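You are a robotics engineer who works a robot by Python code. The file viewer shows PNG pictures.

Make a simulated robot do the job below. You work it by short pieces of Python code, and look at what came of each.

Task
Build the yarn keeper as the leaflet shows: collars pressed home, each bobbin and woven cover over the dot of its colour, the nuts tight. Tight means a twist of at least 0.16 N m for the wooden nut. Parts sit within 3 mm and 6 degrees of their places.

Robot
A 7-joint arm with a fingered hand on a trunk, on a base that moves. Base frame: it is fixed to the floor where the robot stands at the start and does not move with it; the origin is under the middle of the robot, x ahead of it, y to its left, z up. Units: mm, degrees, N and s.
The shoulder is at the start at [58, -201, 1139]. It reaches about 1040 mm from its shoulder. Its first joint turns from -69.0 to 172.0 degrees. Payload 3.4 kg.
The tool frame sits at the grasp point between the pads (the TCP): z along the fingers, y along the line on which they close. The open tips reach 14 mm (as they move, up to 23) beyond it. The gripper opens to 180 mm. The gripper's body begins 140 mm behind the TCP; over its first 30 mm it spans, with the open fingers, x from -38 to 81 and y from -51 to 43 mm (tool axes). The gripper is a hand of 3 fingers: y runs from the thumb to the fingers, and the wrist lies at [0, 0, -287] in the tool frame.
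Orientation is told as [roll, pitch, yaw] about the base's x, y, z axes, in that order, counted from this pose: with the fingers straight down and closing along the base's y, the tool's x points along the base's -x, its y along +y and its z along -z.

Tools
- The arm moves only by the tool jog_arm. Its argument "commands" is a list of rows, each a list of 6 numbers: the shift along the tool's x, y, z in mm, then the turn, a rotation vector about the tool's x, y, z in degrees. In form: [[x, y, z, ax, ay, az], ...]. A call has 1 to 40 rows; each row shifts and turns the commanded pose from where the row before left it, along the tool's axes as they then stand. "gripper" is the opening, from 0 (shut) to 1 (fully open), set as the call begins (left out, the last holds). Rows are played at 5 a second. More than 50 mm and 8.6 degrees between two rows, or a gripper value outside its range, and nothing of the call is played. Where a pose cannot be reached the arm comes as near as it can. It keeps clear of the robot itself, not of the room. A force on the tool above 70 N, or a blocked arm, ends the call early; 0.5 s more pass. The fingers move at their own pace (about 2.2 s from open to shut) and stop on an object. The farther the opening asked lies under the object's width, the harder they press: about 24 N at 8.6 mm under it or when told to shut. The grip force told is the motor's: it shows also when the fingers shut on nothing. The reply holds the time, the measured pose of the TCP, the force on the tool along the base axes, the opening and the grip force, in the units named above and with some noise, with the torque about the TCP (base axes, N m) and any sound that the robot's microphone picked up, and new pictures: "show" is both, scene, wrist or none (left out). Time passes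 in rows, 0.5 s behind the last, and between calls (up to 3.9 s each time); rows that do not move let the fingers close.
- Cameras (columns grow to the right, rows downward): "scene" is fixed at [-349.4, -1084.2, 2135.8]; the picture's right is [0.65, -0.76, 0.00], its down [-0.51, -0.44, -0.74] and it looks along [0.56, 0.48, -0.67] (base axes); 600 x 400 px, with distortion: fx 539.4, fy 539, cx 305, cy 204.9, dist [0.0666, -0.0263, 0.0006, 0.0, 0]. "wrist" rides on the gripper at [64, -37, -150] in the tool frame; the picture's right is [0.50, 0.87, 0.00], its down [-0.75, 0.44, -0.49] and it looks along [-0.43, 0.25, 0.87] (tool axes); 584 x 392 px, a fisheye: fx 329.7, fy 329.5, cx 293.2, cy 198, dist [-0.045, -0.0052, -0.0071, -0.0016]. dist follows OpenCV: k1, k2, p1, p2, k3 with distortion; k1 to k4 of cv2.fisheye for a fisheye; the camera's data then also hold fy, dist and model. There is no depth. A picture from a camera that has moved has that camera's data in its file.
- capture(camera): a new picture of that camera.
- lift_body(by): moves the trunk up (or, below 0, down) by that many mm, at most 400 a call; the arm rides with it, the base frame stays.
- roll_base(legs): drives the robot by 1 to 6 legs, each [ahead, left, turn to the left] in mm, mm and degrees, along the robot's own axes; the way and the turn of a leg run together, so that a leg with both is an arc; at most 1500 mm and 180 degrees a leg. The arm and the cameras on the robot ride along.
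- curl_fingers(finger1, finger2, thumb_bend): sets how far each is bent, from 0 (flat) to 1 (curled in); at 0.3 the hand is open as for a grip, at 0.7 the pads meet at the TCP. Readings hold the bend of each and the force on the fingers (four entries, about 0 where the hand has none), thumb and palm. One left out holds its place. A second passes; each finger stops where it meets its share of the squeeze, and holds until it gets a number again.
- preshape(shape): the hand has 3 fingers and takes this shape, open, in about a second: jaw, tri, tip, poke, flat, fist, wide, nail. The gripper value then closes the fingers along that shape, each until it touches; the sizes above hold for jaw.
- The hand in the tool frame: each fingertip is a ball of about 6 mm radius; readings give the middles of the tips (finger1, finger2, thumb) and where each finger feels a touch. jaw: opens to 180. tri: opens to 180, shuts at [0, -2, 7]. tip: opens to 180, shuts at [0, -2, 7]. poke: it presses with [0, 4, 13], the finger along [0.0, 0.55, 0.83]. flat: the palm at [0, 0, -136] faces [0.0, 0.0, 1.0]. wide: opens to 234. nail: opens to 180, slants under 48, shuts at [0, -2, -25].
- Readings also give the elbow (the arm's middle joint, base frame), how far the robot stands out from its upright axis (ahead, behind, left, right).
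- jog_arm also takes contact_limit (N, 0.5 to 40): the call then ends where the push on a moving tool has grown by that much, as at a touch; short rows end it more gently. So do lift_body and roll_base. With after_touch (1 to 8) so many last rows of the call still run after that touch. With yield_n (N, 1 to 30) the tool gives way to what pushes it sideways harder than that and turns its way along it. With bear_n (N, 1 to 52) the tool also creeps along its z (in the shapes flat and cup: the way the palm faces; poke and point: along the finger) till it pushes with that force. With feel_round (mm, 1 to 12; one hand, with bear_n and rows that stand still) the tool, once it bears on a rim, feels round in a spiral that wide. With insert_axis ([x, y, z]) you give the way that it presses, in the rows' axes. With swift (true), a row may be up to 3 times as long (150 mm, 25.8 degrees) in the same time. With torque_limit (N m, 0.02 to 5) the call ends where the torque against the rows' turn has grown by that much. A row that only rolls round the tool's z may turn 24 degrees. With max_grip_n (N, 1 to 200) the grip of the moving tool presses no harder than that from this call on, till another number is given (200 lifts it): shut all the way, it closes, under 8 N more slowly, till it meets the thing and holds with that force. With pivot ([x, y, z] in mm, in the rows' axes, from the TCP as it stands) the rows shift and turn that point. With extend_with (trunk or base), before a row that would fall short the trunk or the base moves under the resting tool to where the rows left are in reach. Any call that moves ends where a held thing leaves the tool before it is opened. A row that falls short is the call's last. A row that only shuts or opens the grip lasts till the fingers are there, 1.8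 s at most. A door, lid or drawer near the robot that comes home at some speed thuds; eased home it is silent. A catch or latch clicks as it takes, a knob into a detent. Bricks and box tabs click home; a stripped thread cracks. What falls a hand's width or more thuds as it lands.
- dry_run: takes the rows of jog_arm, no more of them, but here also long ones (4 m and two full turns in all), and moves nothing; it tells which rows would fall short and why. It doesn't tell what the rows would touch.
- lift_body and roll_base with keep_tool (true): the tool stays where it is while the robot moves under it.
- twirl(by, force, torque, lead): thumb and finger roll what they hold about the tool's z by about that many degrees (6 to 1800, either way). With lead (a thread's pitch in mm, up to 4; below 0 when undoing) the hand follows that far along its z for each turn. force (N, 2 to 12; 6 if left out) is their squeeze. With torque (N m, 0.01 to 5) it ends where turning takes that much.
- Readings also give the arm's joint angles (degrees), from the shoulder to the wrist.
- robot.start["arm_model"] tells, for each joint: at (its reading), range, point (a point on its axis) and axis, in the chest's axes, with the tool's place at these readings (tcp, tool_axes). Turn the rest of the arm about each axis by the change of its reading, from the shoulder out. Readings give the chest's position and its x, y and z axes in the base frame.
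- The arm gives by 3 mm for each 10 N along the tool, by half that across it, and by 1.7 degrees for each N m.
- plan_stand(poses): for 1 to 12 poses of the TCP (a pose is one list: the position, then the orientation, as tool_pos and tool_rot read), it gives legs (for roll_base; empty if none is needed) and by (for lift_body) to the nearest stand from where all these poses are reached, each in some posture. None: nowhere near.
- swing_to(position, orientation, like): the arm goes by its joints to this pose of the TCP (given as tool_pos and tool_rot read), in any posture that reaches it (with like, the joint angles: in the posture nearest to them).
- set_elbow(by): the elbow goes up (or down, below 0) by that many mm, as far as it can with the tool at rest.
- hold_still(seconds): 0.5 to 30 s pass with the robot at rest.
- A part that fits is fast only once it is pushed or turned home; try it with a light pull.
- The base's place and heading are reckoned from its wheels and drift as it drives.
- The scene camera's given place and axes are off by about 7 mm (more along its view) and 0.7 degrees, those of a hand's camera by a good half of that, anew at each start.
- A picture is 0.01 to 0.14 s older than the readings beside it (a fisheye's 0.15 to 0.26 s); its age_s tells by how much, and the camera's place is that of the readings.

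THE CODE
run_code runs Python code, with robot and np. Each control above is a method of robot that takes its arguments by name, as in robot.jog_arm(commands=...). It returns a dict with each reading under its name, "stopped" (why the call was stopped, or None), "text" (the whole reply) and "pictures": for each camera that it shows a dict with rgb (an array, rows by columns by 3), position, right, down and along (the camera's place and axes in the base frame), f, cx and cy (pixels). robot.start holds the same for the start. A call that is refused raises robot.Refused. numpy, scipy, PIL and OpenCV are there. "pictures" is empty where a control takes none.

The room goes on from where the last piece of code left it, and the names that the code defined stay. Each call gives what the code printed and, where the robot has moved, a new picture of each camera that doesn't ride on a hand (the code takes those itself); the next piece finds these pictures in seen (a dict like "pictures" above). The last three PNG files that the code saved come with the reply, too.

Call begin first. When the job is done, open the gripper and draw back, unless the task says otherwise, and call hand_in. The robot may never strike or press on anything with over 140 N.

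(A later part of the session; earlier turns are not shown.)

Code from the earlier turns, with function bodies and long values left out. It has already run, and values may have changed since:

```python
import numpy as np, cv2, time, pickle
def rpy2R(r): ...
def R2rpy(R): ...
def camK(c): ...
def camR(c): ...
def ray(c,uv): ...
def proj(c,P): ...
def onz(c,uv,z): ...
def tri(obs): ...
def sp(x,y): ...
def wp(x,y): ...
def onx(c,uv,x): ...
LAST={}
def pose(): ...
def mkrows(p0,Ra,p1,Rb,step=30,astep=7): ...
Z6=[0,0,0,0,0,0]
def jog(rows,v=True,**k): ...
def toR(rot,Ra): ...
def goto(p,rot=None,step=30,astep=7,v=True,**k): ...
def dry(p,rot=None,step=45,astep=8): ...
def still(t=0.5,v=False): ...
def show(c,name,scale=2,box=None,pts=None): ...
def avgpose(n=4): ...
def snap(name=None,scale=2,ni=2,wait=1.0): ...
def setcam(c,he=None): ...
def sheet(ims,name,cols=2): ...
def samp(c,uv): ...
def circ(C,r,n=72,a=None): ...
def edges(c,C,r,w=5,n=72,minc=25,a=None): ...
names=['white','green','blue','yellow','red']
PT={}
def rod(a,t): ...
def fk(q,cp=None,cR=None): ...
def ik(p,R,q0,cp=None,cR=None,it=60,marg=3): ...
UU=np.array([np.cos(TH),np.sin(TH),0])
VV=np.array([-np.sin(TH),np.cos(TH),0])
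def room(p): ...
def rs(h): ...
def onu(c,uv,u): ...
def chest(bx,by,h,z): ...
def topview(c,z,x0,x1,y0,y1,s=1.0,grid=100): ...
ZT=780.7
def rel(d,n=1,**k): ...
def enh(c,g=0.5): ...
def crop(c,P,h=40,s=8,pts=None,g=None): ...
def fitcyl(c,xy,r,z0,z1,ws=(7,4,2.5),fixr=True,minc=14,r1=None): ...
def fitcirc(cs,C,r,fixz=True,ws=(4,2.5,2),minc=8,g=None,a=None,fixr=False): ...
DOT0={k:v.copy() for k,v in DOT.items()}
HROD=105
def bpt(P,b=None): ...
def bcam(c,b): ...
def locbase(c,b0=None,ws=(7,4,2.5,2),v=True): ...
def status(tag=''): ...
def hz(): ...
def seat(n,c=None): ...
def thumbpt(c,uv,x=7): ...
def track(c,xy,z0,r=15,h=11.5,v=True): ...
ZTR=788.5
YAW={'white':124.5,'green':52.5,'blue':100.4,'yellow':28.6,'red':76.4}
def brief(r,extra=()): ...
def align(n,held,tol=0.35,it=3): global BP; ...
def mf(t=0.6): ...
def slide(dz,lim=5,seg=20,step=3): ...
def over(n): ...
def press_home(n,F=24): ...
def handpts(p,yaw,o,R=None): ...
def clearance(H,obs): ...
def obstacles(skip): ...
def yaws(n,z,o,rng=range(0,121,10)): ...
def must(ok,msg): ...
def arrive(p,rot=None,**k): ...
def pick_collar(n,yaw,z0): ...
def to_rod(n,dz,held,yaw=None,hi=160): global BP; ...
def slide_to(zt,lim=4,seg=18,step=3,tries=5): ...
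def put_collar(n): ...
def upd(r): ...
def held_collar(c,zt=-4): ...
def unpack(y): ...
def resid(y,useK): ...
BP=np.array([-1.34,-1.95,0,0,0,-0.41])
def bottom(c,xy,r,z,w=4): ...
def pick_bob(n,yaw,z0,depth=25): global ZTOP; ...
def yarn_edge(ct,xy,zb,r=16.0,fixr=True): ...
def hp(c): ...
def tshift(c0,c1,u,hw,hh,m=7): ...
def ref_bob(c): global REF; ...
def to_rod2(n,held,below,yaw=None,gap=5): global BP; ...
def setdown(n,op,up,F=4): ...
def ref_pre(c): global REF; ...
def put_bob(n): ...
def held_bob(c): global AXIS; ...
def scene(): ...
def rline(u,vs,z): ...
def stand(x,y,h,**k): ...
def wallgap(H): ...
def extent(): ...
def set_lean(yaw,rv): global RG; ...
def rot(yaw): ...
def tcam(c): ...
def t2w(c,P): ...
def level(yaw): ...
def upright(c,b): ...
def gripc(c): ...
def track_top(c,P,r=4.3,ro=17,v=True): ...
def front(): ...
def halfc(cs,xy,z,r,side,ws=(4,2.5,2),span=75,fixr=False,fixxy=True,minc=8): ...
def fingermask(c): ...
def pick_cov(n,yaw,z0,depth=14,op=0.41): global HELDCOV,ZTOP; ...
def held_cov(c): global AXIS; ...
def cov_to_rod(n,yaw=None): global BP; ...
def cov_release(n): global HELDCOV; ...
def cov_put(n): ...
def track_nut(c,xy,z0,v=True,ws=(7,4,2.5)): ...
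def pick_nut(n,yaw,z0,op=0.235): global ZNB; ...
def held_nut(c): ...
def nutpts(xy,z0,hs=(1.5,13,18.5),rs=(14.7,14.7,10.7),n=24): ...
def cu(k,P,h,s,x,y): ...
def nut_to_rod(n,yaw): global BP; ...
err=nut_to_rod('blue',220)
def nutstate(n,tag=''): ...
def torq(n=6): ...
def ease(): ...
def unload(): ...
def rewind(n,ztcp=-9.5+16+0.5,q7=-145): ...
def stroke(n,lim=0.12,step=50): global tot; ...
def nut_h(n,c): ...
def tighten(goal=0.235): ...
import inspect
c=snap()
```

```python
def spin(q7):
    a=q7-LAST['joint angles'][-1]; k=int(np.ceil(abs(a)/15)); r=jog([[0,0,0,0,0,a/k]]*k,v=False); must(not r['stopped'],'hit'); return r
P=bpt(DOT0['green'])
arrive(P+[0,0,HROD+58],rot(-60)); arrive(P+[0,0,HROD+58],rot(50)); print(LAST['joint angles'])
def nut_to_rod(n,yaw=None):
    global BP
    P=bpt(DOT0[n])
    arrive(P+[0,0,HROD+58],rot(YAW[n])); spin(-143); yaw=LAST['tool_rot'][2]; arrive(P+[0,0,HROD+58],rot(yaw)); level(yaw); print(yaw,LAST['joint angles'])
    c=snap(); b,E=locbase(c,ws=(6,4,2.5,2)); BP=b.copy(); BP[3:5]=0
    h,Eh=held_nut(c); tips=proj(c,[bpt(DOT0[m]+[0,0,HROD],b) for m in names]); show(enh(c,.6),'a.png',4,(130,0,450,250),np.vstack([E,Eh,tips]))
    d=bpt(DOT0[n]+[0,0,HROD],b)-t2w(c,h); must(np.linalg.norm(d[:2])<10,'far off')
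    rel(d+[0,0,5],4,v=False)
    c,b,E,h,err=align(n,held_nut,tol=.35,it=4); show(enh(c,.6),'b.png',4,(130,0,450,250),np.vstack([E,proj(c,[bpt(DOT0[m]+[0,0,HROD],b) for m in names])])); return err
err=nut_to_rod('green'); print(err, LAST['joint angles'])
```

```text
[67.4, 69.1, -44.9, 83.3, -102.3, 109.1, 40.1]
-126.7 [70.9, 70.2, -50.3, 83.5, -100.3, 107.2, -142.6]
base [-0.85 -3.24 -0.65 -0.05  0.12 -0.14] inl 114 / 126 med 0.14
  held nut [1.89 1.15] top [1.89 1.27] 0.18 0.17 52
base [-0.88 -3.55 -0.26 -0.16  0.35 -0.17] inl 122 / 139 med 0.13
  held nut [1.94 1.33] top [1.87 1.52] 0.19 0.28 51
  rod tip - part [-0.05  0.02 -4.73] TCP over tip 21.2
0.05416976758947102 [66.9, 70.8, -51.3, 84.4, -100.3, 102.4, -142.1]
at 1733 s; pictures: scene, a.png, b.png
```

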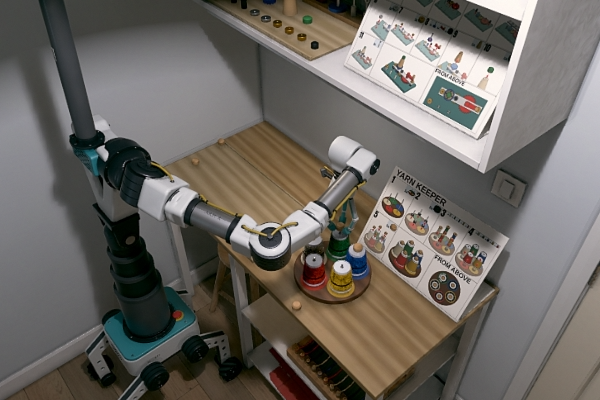

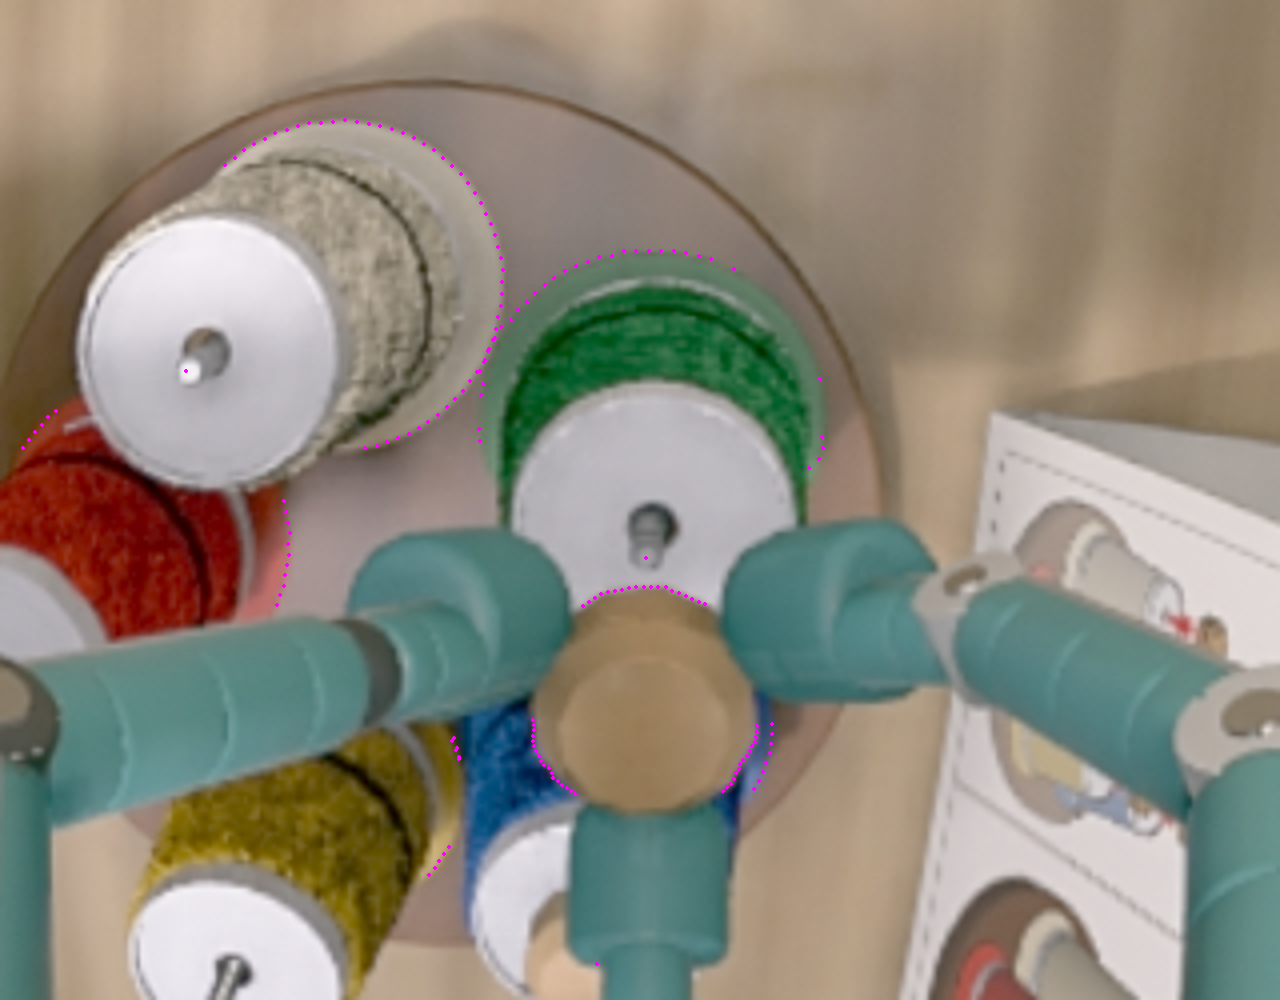

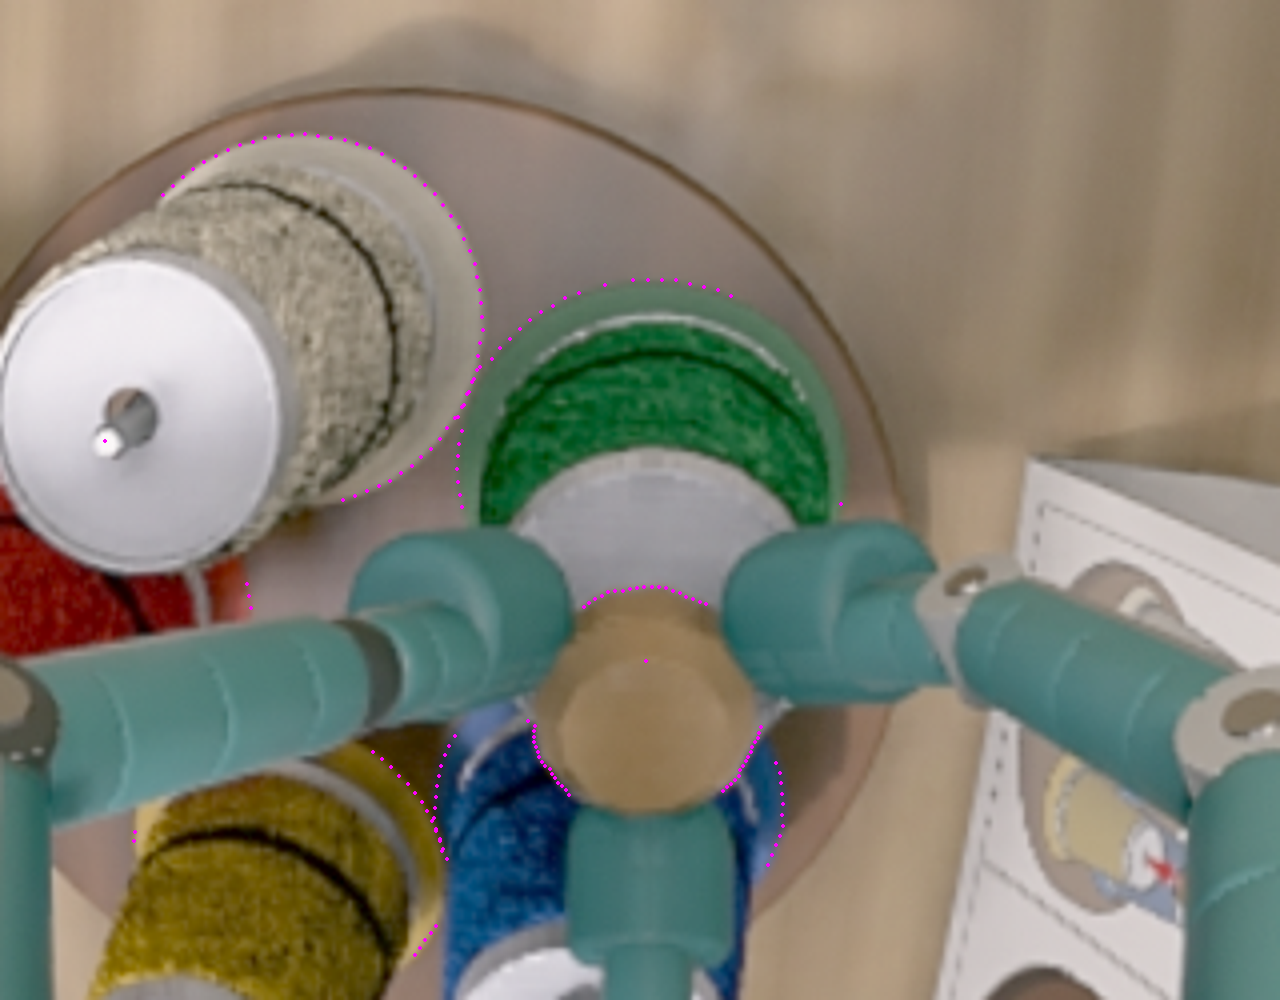

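```python
r=rel([0,0,-18],18,contact_limit=2)
r=jog([Z6]*5,bear_n=3)
c,d=nutstate('green'); show(enh(c,.6),'b.png',5,(200,80,380,240))
print(LAST['fingertips'],LAST['touch'])
```

```text
t 1737.2 pos [629.8, -404.5, 915.6] rot [-0.1, -0.1, -126.7] F [0.2, -1.5, -0.7] T [-0.02, -0.03, -0.04] open 27.4 gf 11.7 | stop: stopped in row 17: the force on the tool changed by as much as was asked; the commanded pose now lies on the row's line, as far along as the tool got
t 1738.5 pos [629.3, -404.8, 916.5] rot [-0.1, -0.1, -126.4] F [-0.5, -0.9, 3.0] T [-0.01, 0.05, -0.03] open 27.4 gf 13.8 | stop: None
  held nut [2.6  1.37] top [2.75 1.5 ] 0.15 0.17 48
 nut bottom - rod tip [ -0.01  -1.28 -10.54] F [-0.66 -0.52  3.16] T [0.01, 0.0, -0.01] q7 -142.7 b [-0.56 -2.72 -0.09]
[[14.2, 10.1, 6.3], [-16.8, 10.5, 5.7], [0.4, -17.5, 6.2]] [[11.2, 8.1, 6.6], [-12.5, 8.1, 6.2], [-1.2, -14.4, 5.3]]
at 1740 s; pictures: scene, b.png
```

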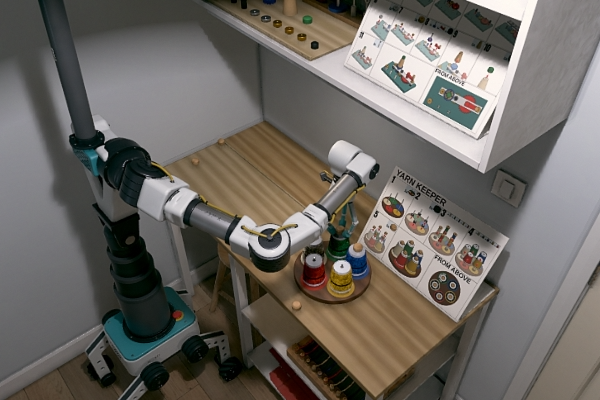

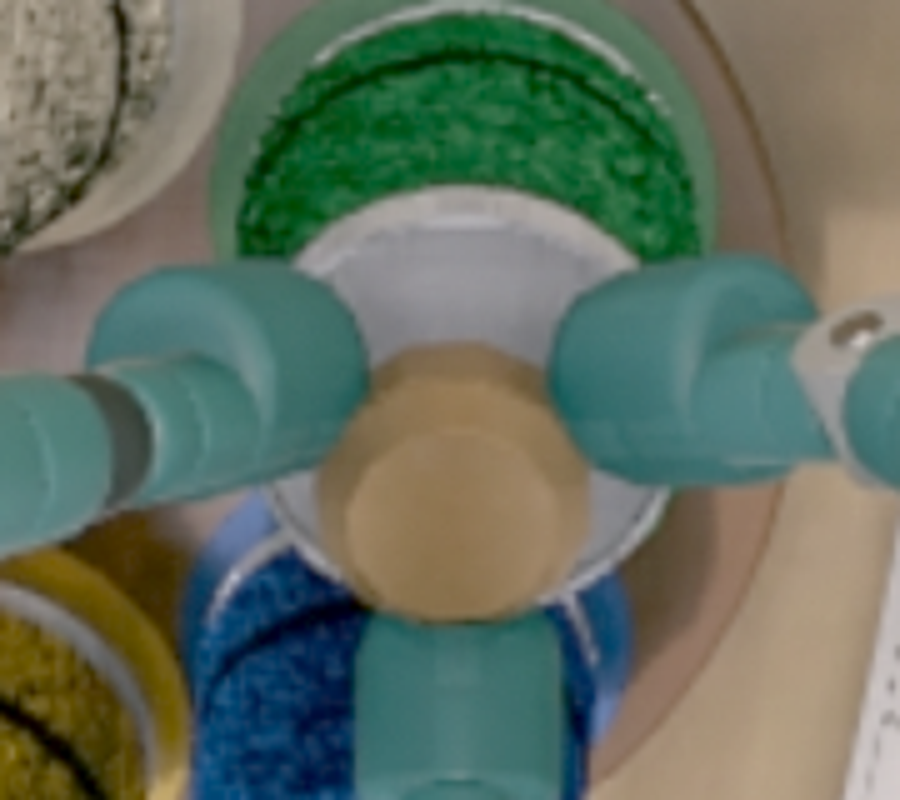

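```python
tot=0
t=stroke('green',step=35); print(t)
c,d=nutstate('green'); show(enh(c,.6),'b.png',5,(200,80,380,240))
```

```text
turned 35 z 916.4 F [0.01, -1.96, 3.1] T [-0.03  0.01  0.05] None []
  turned 70 z 914.7 F [1.77, -1.49, 2.44] T [-0.03 -0.    0.03] None []
  turned 105 z 915.7 F [2.02, -2.21, 1.52] T [-0.01 -0.01  0.01] None []
  turned 140 z 915.1 F [-0.43, -3.01, 3.69] T [-0.04  0.01  0.04] None []
  turned 174 z 914.9 F [-1.84, -2.83, 3.72] T [-0.02  0.01  0.03] None []
  turned 209 z 914.6 F [-2.5, -0.66, 2.92] T [0.02 0.02 0.01] None []
  turned 244 z 914.6 F [-3.11, 2.54, 1.73] T [0.03 0.02 0.02] None []
  turned 278 z 914.3 F [-1.53, 1.93, 3.17] T [ 0.01 -0.01  0.01] None []
  turned 304 z 915.6 F [-0.21, 1.95, 1.88] T [0.   0.   0.03] None []
False
  held nut [2.16 1.51] top [2.38 1.71] 0.19 0.16 50
 nut bottom - rod tip [  0.82  -0.34 -11.9 ] F [-0.13  2.1   1.83] T [0.01, -0.03, 0.02] q7 161.6 b [-0.8  -3.02 -0.15]
at 1781 s; pictures: scene, b.png
```

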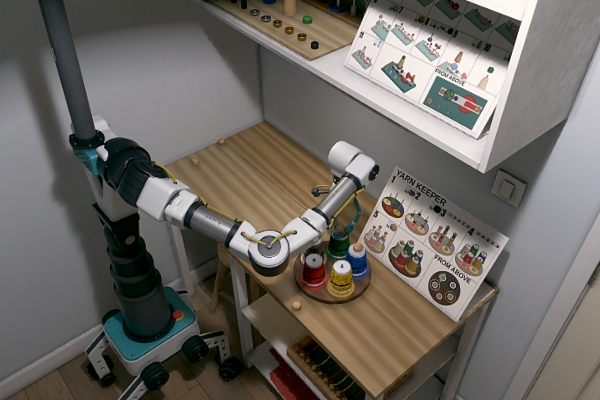

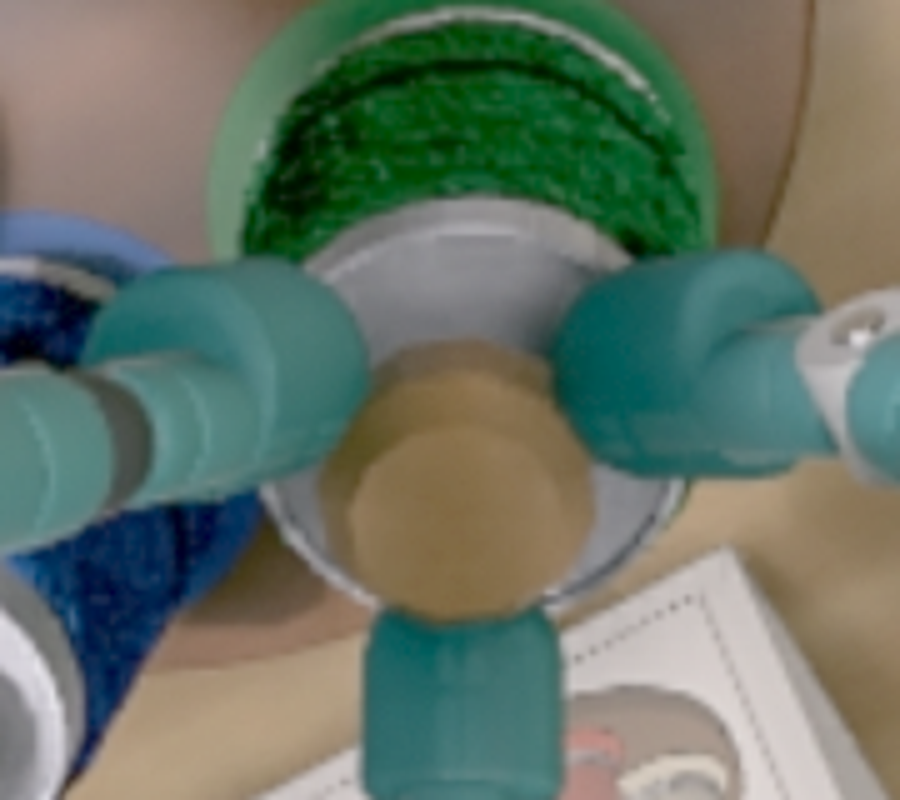

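```python
for i in range(3):
    rewind('green',ztcp=6.5)
    t=stroke('green',step=45)
    if t: break
print(t,tot)
c,d=nutstate('green'); show(enh(c,.6),'a.png',5,(200,80,380,240))
```

```text
regrip [-0.09 -0.09 -0.2 ] 25.5 [ 0.08  0.14 -0.09] [[12.7, 7.5, 6.6], [-12.5, 7.0, 6.5], [0.3, -15.5, 5.3]]
  turned 348 z 914.1 F [-0.39, -2.9, 3.31] T [-0.01  0.    0.02] None []
  turned 393 z 914.4 F [-2.52, -2.67, 3.25] T [-0.01  0.    0.03] None []
  turned 438 z 914.8 F [-3.94, -0.32, 3.09] T [-0.    0.01  0.05] None []
  turned 482 z 914.5 F [-2.31, -1.53, 2.01] T [0.02 0.01 0.01] None []
  turned 527 z 914.3 F [-0.8, 0.34, 1.37] T [ 0.03 -0.01  0.03] None []
  turned 572 z 913.0 F [-2.79, 3.08, 3.29] T [0.02 0.01 0.02] None []
  turned 609 z 913.7 F [-1.73, 3.5, 3.12] T [ 0.04 -0.02  0.05] None []
  regrip [-0.23  0.28 -0.16] 24.5 [-1.62 -0.43 -0.12] [[12.1, 5.9, 6.7], [-12.3, 7.3, 6.9], [0.1, -15.7, 7.0]]
  turned 654 z 914.9 F [-0.72, -2.77, 3.42] T [-0.03  0.01  0.03] None []
  turned 698 z 915.2 F [-2.4, -1.65, 3.92] T [0.02 0.01 0.02] None []
  turned 743 z 914.7 F [-3.44, -0.82, 2.25] T [-0.01  0.02  0.02] None []
  turned 787 z 914.4 F [-3.42, 3.05, 2.99] T [ 0.02 -0.01  0.02] None []
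  turned 832 z 915.1 F [0.37, 3.32, 2.93] T [-0.01  0.    0.03] None []
  turned 877 z 913.8 F [2.73, 1.04, 3.05] T [-0.01 -0.    0.04] None []
  turned 914 z 914.9 F [2.85, 0.9, 1.42] T [ 0.02 -0.    0.04] None []
  regrip [ 0.13 -0.35 -0.69] 25.8 [-0.93 -0.09  0.14] [[12.0, 7.8, 5.9], [-13.5, 8.3, 5.2], [0.2, -13.9, 6.1]]
  turned 958 z 915.0 F [-0.04, -0.2, 3.03] T [-0.02  0.01  0.02] None []
  turned 1003 z 915.5 F [0.57, -1.25, 3.12] T [-0.04 -0.    0.03] None []
  turned 1048 z 914.9 F [0.85, -2.16, 4.08] T [-0.02  0.01  0.03] None []
  turned 1093 z 914.4 F [1.85, -2.25, 2.3] T [-0.05  0.01  0.03] None []
  turned 1137 z 914.4 F [0.13, -3.2, 3.36] T [-0.    0.    0.02] None []
  turned 1182 z 914.3 F [-1.58, -1.61, 2.11] T [0.   0.   0.02] None []
  turned 1218 z 913.1 F [-1.59, 1.49, 3.48] T [0.02 0.   0.03] None []
False 1218.4999999999998
  held nut [-0.07  1.25] top [-0.02  1.45] 0.22 0.23 50
 nut bottom - rod tip [  0.32   0.19 -12.56] F [-1.25  1.25  3.  ] T [-0.02, -0.01, 0.04] q7 161.4 b [ 0.25 -2.42 -0.27]
at 1935 s; pictures: scene, b.png, a.png
```

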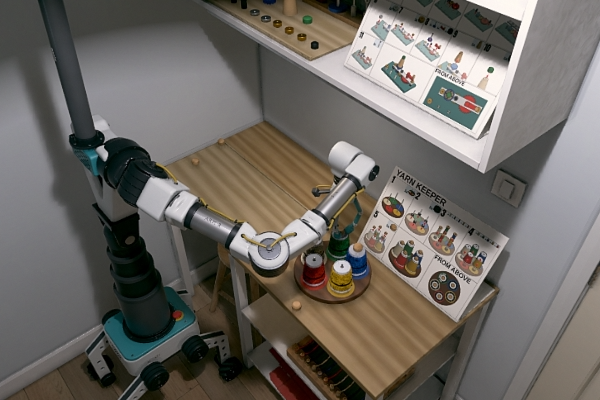

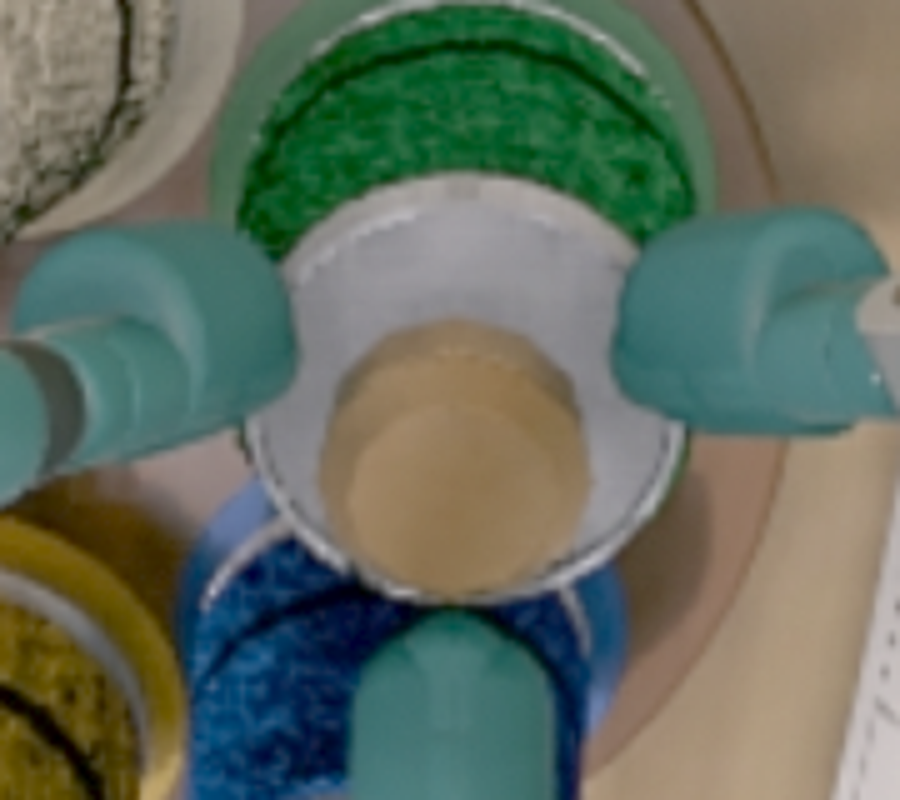

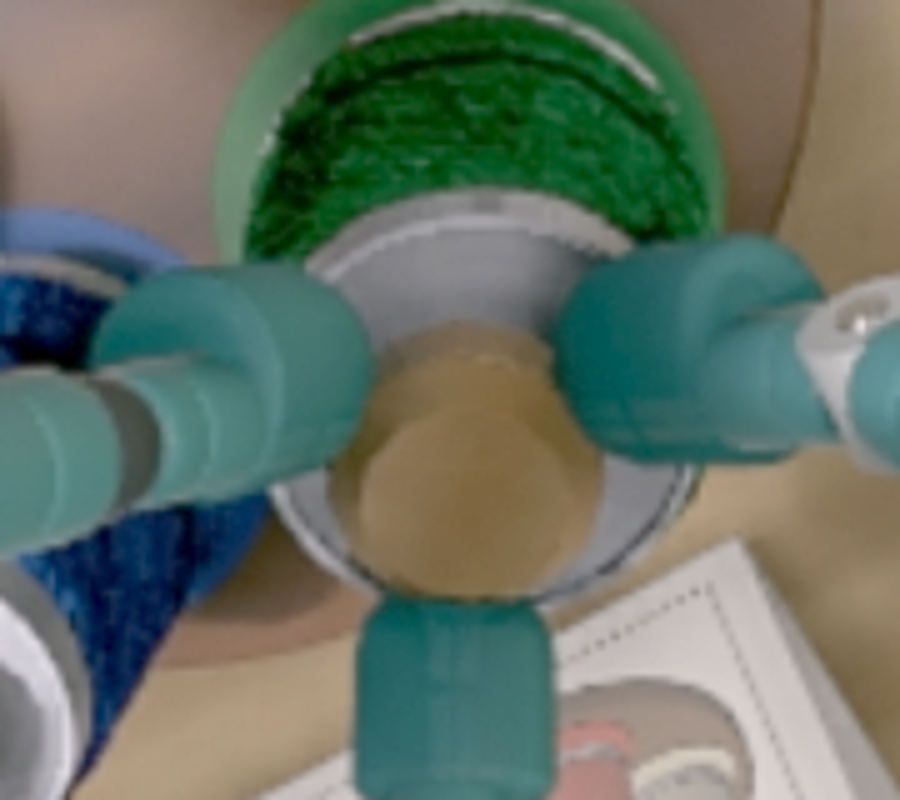

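```python
for i in range(2):
    rewind('green',ztcp=6.5)
    t=stroke('green',step=45)
    if t: break
print(t,tot,LAST['joint angles'][-1])
if t:
    ease(); T=tighten(); print(T)
c,d=nutstate('green'); show(enh(c,.6),'a.png',5,(200,80,380,240))
```

```text
regrip [ 0.05  0.22 -0.42] 24.6 [-2.64 -0.47  0.17] [[13.4, 7.0, 6.3], [-12.3, 7.4, 6.5], [1.6, -14.7, 8.1]]
  turned 1263 z 916.1 F [-2.62, 0.97, 2.8] T [0.01 0.05 0.01] None []
  turned 1308 z 914.6 F [0.94, 0.31, 3.08] T [ 0.03 -0.01  0.02] None []
  turned 1353 z 914.3 F [2.01, -0.31, 3.25] T [ 0.01 -0.03  0.05] None []
  turned 1397 z 914.0 F [2.5, -0.05, 2.64] T [ 0.01 -0.03  0.03] None []
  turned 1440 z 913.2 F [-2.1, -2.04, 0.46] T [ 0.06 -0.04  0.22] stopped in row 9: the torque grew by the amount asked; the commanded pose is now the measured one []
True 1439.5999999999995 78.1
  twist [0.03 0.01 0.23] F [-2.22, -0.69, -0.02]
  +2 deg: twist [0.05 0.03 0.24] yaw 10.1 F [-3.28, -0.46, 0.92] []
0.23625
  held nut [1.32 0.12] top [2.1  0.33] 0.3 0.18 46
 nut bottom - rod tip [ -0.3   -0.35 -12.46] F [-2.54 -0.14  0.49] T [0.06, 0.01, 0.24] q7 79.8 b [ 0.03 -2.81 -0.32]
at 1987 s; pictures: scene, b.png, a.png
```

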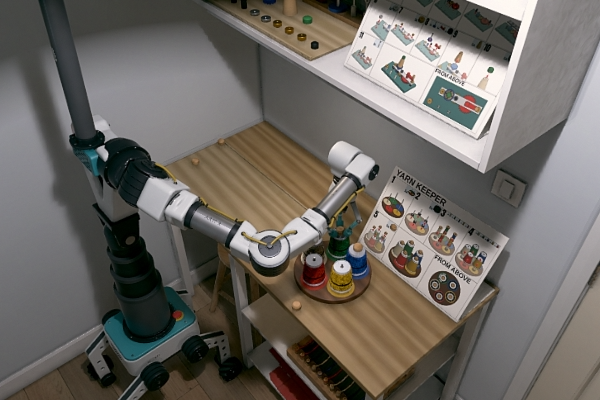

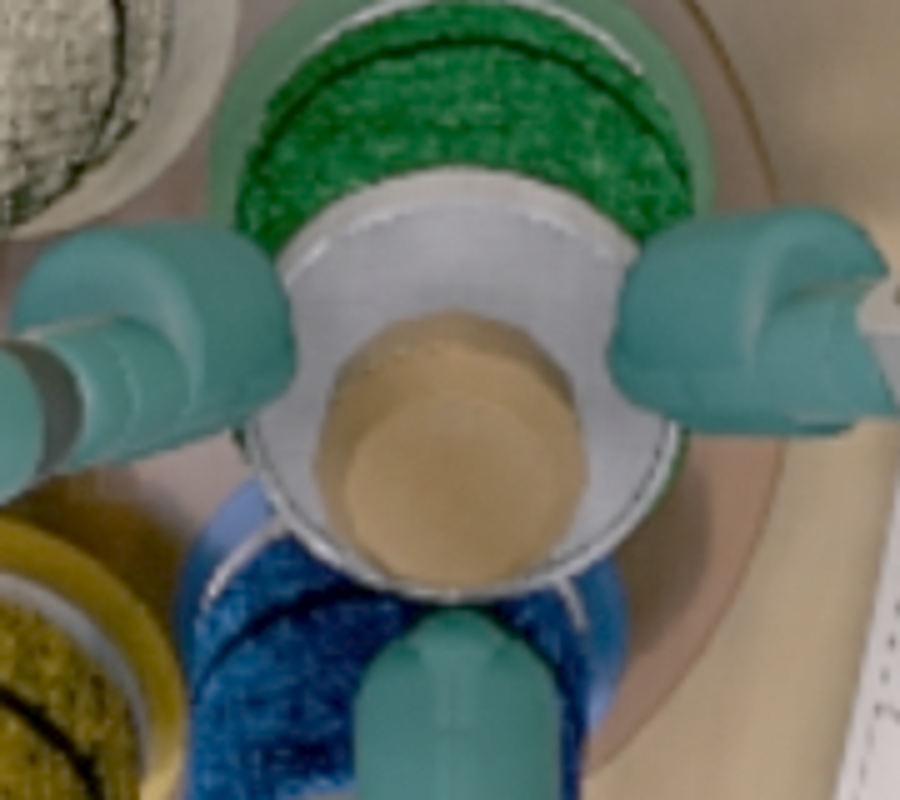

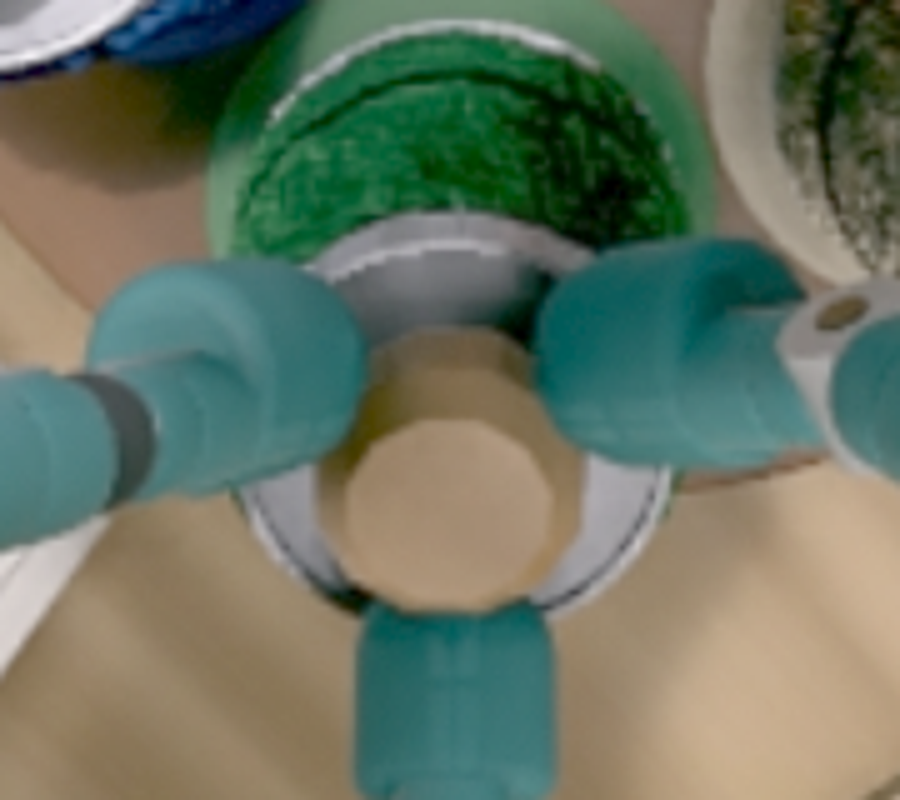

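```python
r=jog([Z6]*5,gripper=0.22); r=rel([0,0,58],4)
c=snap(); show(enh(c,.6),'a.png',2)
print(nut_h('green',c))
arrive([650,-250,968],rot(60)); arrive([690,100,940],rot(60)); print(LAST['joint angles'],LAST['elbow'])
c=snap(); show(enh(c,.6),'b.png',2,None,proj(c,[np.r_[PT['nut4'][:2],ZTR+20],np.r_[PT['nut5'][:2],ZTR+20]]))
print(room(PT['nut4']),room(PT['nut5']),UU,VV)
print(robot.start['arm_model'])
```

```text
t 1988.8 pos [628.9, -407.5, 914.9] rot [-0.3, 0.0, 9.7] F [-0.2, 0.4, -0.5] T [0.01, 0.03, 0.01] open 39.6 gf 0.1 | stop: None
t 1990.2 pos [629.3, -406.4, 972.3] rot [-0.3, 0.0, 9.7] F [0.3, 0.9, -0.4] T [0.02, 0.01, 0.01] open 39.6 gf 0.1 | stop: None
(np.float64(92.61), 0.23)
[86.9, 19.6, -76.7, 89.8, -96.4, 101.1, 90.2] [543.1, -222.1, 1165.5]
[586.61 414.24 803.66] [736.2  453.93 804.3 ] [ 0.99 -0.15  0.  ] [0.15 0.99 0.  ]
{'at': [-0.84, 89.59, 37.8, 124.52, -72.69, 114.48, 128.05], 'range': [[-66.0, 170.0], [-23.0, 147.0], [-147.0, 147.0], [2.0, 144.0], [-164.0, 164.0], [-115.0, 115.0], [-172.0, 172.0]], 'point': [[17.5, -119.4, 1.1], [17.4, -194.4, 1.5], [17.3, -309.8, 1.3], [42.7, -579.2, 20.3], [132.0, -541.4, 87.8], [250.4, -352.6, 202.1], [257.4, -353.2, 147.6]], 'axis': [[-0.0007, -1.0, 0.0058], [-0.9999, 0.0008, 0.0125], [-0.0008, -1.0, -0.0015], [-0.6029, -0.0007, 0.7978], [0.6578, 0.5655, 0.4976], [-0.6104, 0.7872, -0.0876], [0.129, -0.0104, -0.9916]], 'slides': [False, False, False, False, False, False, False], 'tcp': [287.4, -355.6, -82.7], 'tool_axes': [[-0.9916, -0.0004, -0.129], [0.001, 0.9999, -0.0104], [0.129, -0.0104, -0.9916]]}
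at 1997 s; pictures: scene, a.png, b.png
```

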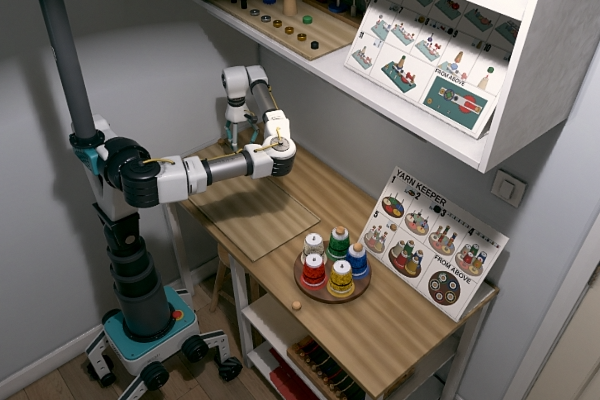

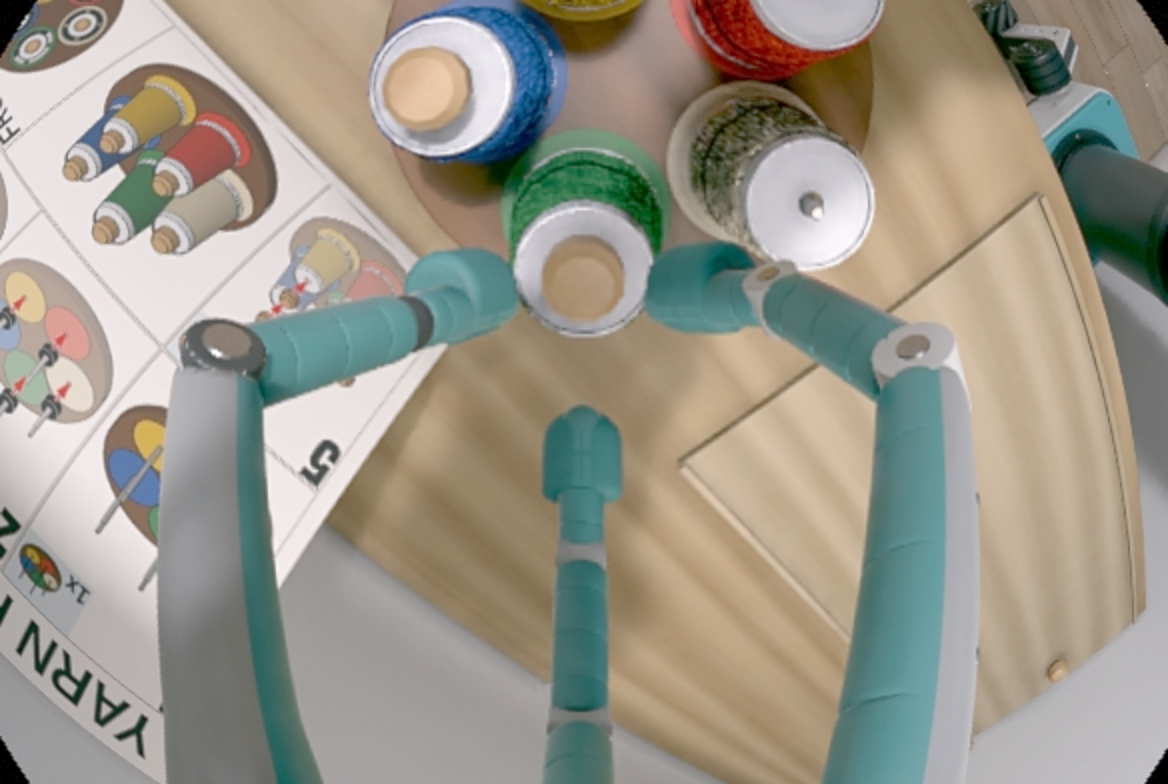

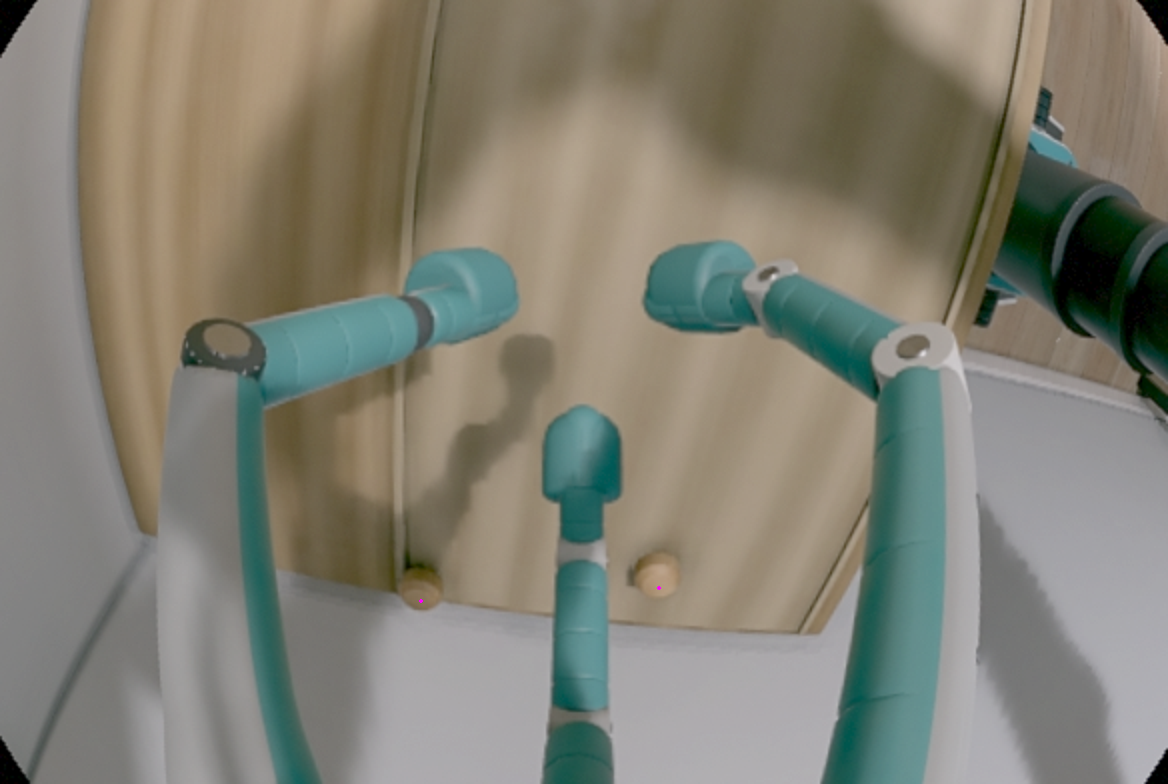

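```python
xy4,*_=track_nut(c,PT['nut4'][:2],ZTR) if True else None
print(xy4)
H=handpts(np.array([0,0,0.]),0,42); print(np.round(H,0))
yaws('nut4',ZTR+16,42,range(0,360,15))
yaws('nut5',ZTR+16,42,range(0,360,15))
```

```text
nut [642.41 321.74] err 0.52 n 56 off [-47.51 223.23]
[642.41 321.74]
[[-23.  13.  -7.   7.]
 [-24.  14.  -5.   7.]
 [-24.  14.  -3.   8.]
 [-24.  14.  -2.   8.]
 [-24.  14.   0.   9.]
 [-24.  14.   2.   9.]
 [-25.  14.   5.   9.]
 [-25.  15.   8.   9.]
 [-26.  15.  12.   9.]
 [-26.  15.  15.   9.]
 [-27.  15.  18.   9.]
 [-29.  17.  22.   9.]
 [-31.  18.  26.   9.]
 [-33.  19.  30.   8.]
 [-34.  20.  34.   8.]
 [-36.  21.  38.   8.]
 [-40.  23.  46.   8.]
 [-44.  26.  54.   9.]
 [-48.  28.  61.   9.]
 [-53.  30.  69.  10.]
 [-57.  33.  77.  10.]
 [-54.  31.  85.  10.]
 [-51.  29.  94.  10.]
 [-48.  27. 102.  10.]
 [-45.  26. 111.  10.]
 [-42.  24. 119.  10.]
 [-40.  23. 122.  10.]
 [-38.  22. 126.  10.]
 [-36.  21. 129.  10.]
 [-34.  20. 133.  10.]
 [-32.  18. 136.  10.]
 [ 23.  13.  -7.   7.]
 [ 24.  14.  -5.   7.]
 [ 24.  14.  -3.   8.]
 [ 24.  14.  -2.   8.]
 [ 24.  14.   0.   9.]
 [ 24.  14.   2.   9.]
 [ 25.  14.   5.   9.]
 [ 25.  15.   8.   9.]
 [ 26.  15.  12.   9.]
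 [ 26.  15.  15.   9.]
 [ 27.  15.  18.   9.]
 [ 29.  17.  22.   9.]
 [ 31.  18.  26.   9.]
 [ 33.  19.  30.   8.]
 [ 34.  20.  34.   8.]
 [ 36.  21.  38.   8.]
 [ 40.  23.  46.   8.]
 [ 44.  26.  54.   9.]
 [ 48.  28.  61.   9.]
 [ 53.  30.  69.  10.]
 [ 57.  33.  77.  10.]
 [ 54.  31.  85.  10.]
 [ 51.  29.  94.  10.]
 [ 48.  27. 102.  10.]
 [ 45.  26. 111.  10.]
 [ 42.  24. 119.  10.]
 [ 40.  23. 122.  10.]
 [ 38.  22. 126.  10.]
 [ 36.  21. 129.  10.]
 [ 34.  20. 133.  10.]
 [ 32.  18. 136.  10.]
 [  0. -27.  -7.   7.]
 [  0. -27.  -5.   7.]
 [  0. -27.  -3.   8.]
 [  0. -28.  -2.   8.]
 [  0. -28.   0.   9.]
 [  0. -28.   2.   9.]
 [  0. -29.   5.   9.]
 [  0. -29.   8.   9.]
 [  0. -30.  12.   9.]
 [  0. -30.  15.   9.]
 [  0. -31.  18.   9.]
 [  0. -33.  22.   9.]
 [  0. -35.  26.   9.]
 [  0. -38.  30.   8.]
 [  0. -40.  34.   8.]
 [  0. -42.  38.   8.]
 [  0. -47.  46.   8.]
 [  0. -51.  54.   9.]
 [  0. -56.  61.   9.]
 [  0. -61.  69.  10.]
 [  0. -65.  77.  10.]
 [  0. -62.  85.  10.]
 [  0. -58.  94.  10.]
 [  0. -55. 102.  10.]
 [  0. -51. 111.  10.]
 [  0. -48. 119.  10.]
 [  0. -46. 122.  10.]
 [  0. -44. 126.  10.]
 [  0. -41. 129.  10.]
 [  0. -39. 133.  10.]
 [  0. -37. 136.  10.]
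 [-64. -37. 155.  22.]
 [  0.   0. 165.  48.]
 [  0.   0. 210.  50.]
 [  0.   0. 287.  60.]]
nut4 [(0, 99, 'nut5'), (15, 107, 'nut5'), (30, 116, 'nut5'), (45, 114, 'nut5'), (60, 106, 'nut5'), (75, 98, 'nut5'), (90, 94, 'nut5'), (105, 95, 'nut5'), (120, 99, 'nut5'), (135, 107, 'nut5'), (150, 116, 'nut5'), (165, 114, 'nut5'), (180, 106, 'nut5'), (195, 98, 'nut5'), (210, 94, 'nut5'), (225, 95, 'nut5'), (240, 99, 'nut5'), (255, 107, 'nut5'), (270, 116, 'nut5'), (285, 114, 'nut5'), (300, 106, 'nut5'), (315, 98, 'nut5'), (330, 94, 'nut5'), (345, 95, 'nut5')]
nut5 [(0, 106, 'nut4'), (15, 98, 'nut4'), (30, 94, 'nut4'), (45, 95, 'nut4'), (60, 99, 'nut4'), (75, 107, 'nut4'), (90, 116, 'nut4'), (105, 114, 'nut4'), (120, 106, 'nut4'), (135, 98, 'nut4'), (150, 94, 'nut4'), (165, 95, 'nut4'), (180, 99, 'nut4'), (195, 107, 'nut4'), (210, 116, 'nut4'), (225, 114, 'nut4'), (240, 106, 'nut4'), (255, 98, 'nut4'), (270, 94, 'nut4'), (285, 95, 'nut4'), (300, 99, 'nut4'), (315, 107, 'nut4'), (330, 116, 'nut4'), (345, 114, 'nut4')]
at 1997 s; pictures: none, as the robot has not moved
```

```python
PT['nut4'][:2]=xy4
print(dry([642,322,805],rot(111.5)))
arrive([650,200,910],rot(111.5)); print(LAST['joint angles'],LAST['elbow'],LAST['stands out'],LAST['robot x, y, heading'])
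arrive([640,270,900],rot(111.5)); print(LAST['joint angles'],LAST['elbow'],LAST['stands out'],LAST['robot x, y, heading'],LAST['tool_pos'])
c=snap(); cW1=c; show(enh(c,.7),'b.png',2,None,proj(c,[np.r_[PT['nut4'][:2],ZTR+20],np.r_[PT['nut5'][:2],ZTR+20]]))
```

```text
every row is in reach
fingertips at the last pose, as now bent (base frame): [[639.0, 296.0, 796.0], [623.0, 338.0, 795.0], [667.0, 332.0, 796.0]]
{'stopped': None, 'text': 'every row is in reach\nfingertips at the last pose, as now bent (base frame): [[639.0, 296.0, 796.0], [623.0, 338.0, 795.0], [667.0, 332.0, 796.0]]', 'every row is in reach': '', 'fingertips at the last pose, as now bent (base frame)': [[639.0, 296.0, 796.0], [623.0, 338.0, 795.0], [667.0, 332.0, 796.0]], 'pictures': {}}
[86.1, 7.8, -81.3, 88.8, -97.8, 97.6, 50.2] [566.9, -141.2, 1157.6] [563.0, 286.0, 264.0, 289.0] [183.4, 140.2, -8.6]
[85.8, -1.9, -82.7, 82.7, -99.4, 96.4, 53.3] [574.7, -77.8, 1156.6] [537.0, 286.0, 264.0, 266.0] [183.4, 140.1, -8.6] [637.6, 271.3, 899.7]
at 2002 s; pictures: scene, b.png
```

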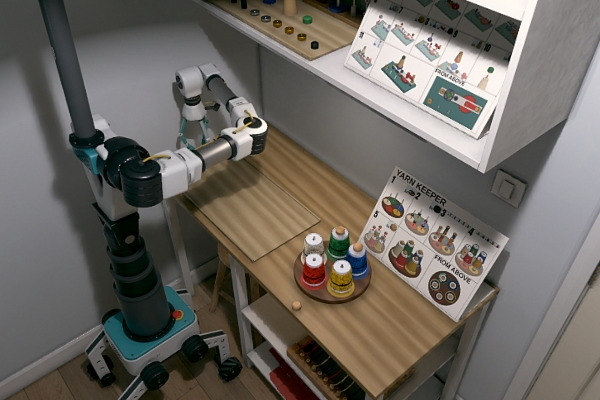

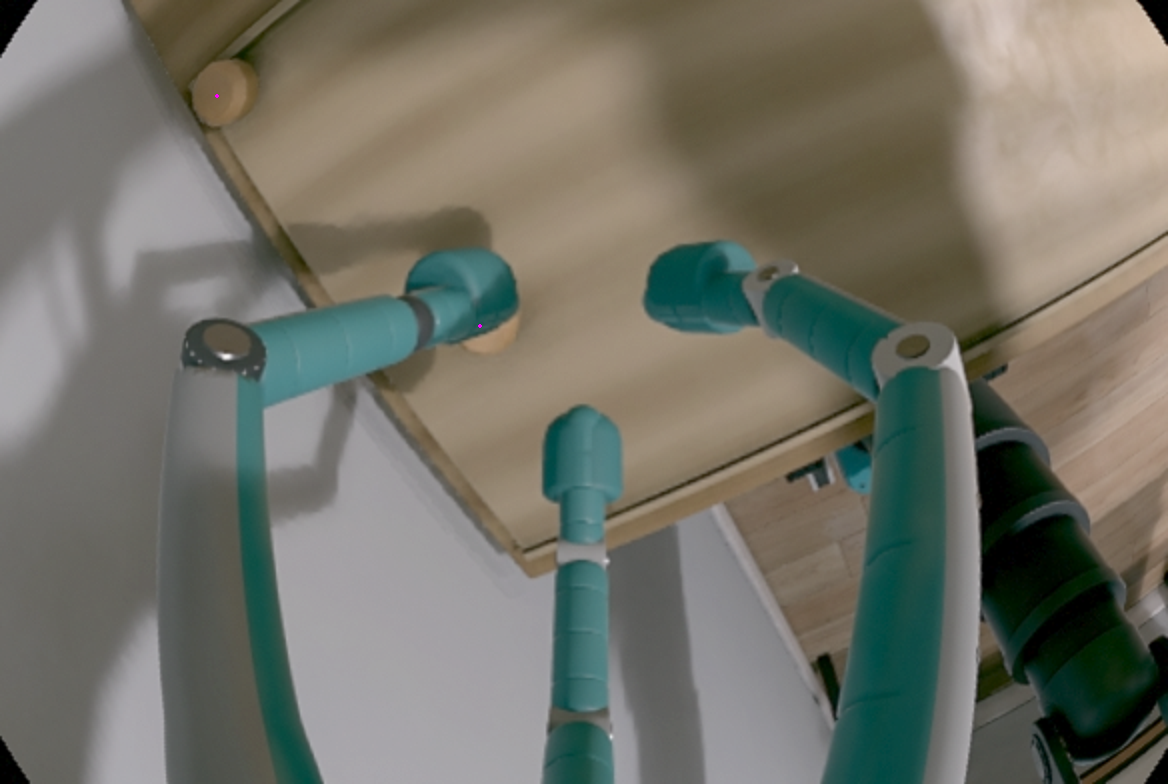

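```python
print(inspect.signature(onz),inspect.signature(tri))
xy5,*_=track_nut(c,PT['nut5'][:2],ZTR); print(xy5, room(np.r_[xy5,ZTR]))
show(enh(c,.7),'a.png',6,(40,0,200,140))
for lean in (0,10,14):
    set_lean(111.5,UU*lean); print(lean,rot(111.5))
    r=dry(np.r_[xy5,ZTR+18],rot(111.5))
RG=np.eye(3)
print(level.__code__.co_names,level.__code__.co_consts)
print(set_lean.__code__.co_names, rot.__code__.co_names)
```

```text
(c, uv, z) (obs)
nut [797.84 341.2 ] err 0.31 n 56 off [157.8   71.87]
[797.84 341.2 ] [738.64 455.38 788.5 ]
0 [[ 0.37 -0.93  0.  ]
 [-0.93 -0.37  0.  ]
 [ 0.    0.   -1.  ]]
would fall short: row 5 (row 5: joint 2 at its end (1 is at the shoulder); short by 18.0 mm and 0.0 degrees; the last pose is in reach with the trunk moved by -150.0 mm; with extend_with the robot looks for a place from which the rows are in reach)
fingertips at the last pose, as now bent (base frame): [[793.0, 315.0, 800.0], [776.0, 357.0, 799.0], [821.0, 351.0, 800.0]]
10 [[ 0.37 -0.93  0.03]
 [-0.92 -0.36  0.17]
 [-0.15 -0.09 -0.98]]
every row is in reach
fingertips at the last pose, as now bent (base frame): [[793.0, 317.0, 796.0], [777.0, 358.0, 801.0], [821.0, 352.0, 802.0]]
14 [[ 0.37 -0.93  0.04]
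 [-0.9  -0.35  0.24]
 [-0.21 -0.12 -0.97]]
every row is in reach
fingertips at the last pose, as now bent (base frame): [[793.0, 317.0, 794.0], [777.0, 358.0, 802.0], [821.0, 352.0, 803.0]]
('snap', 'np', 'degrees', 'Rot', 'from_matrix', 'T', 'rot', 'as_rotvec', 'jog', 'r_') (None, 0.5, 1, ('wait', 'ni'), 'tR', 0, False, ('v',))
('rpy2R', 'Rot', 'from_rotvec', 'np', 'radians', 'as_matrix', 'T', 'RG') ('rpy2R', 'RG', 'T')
at 2002 s; pictures: scene, a.png
```

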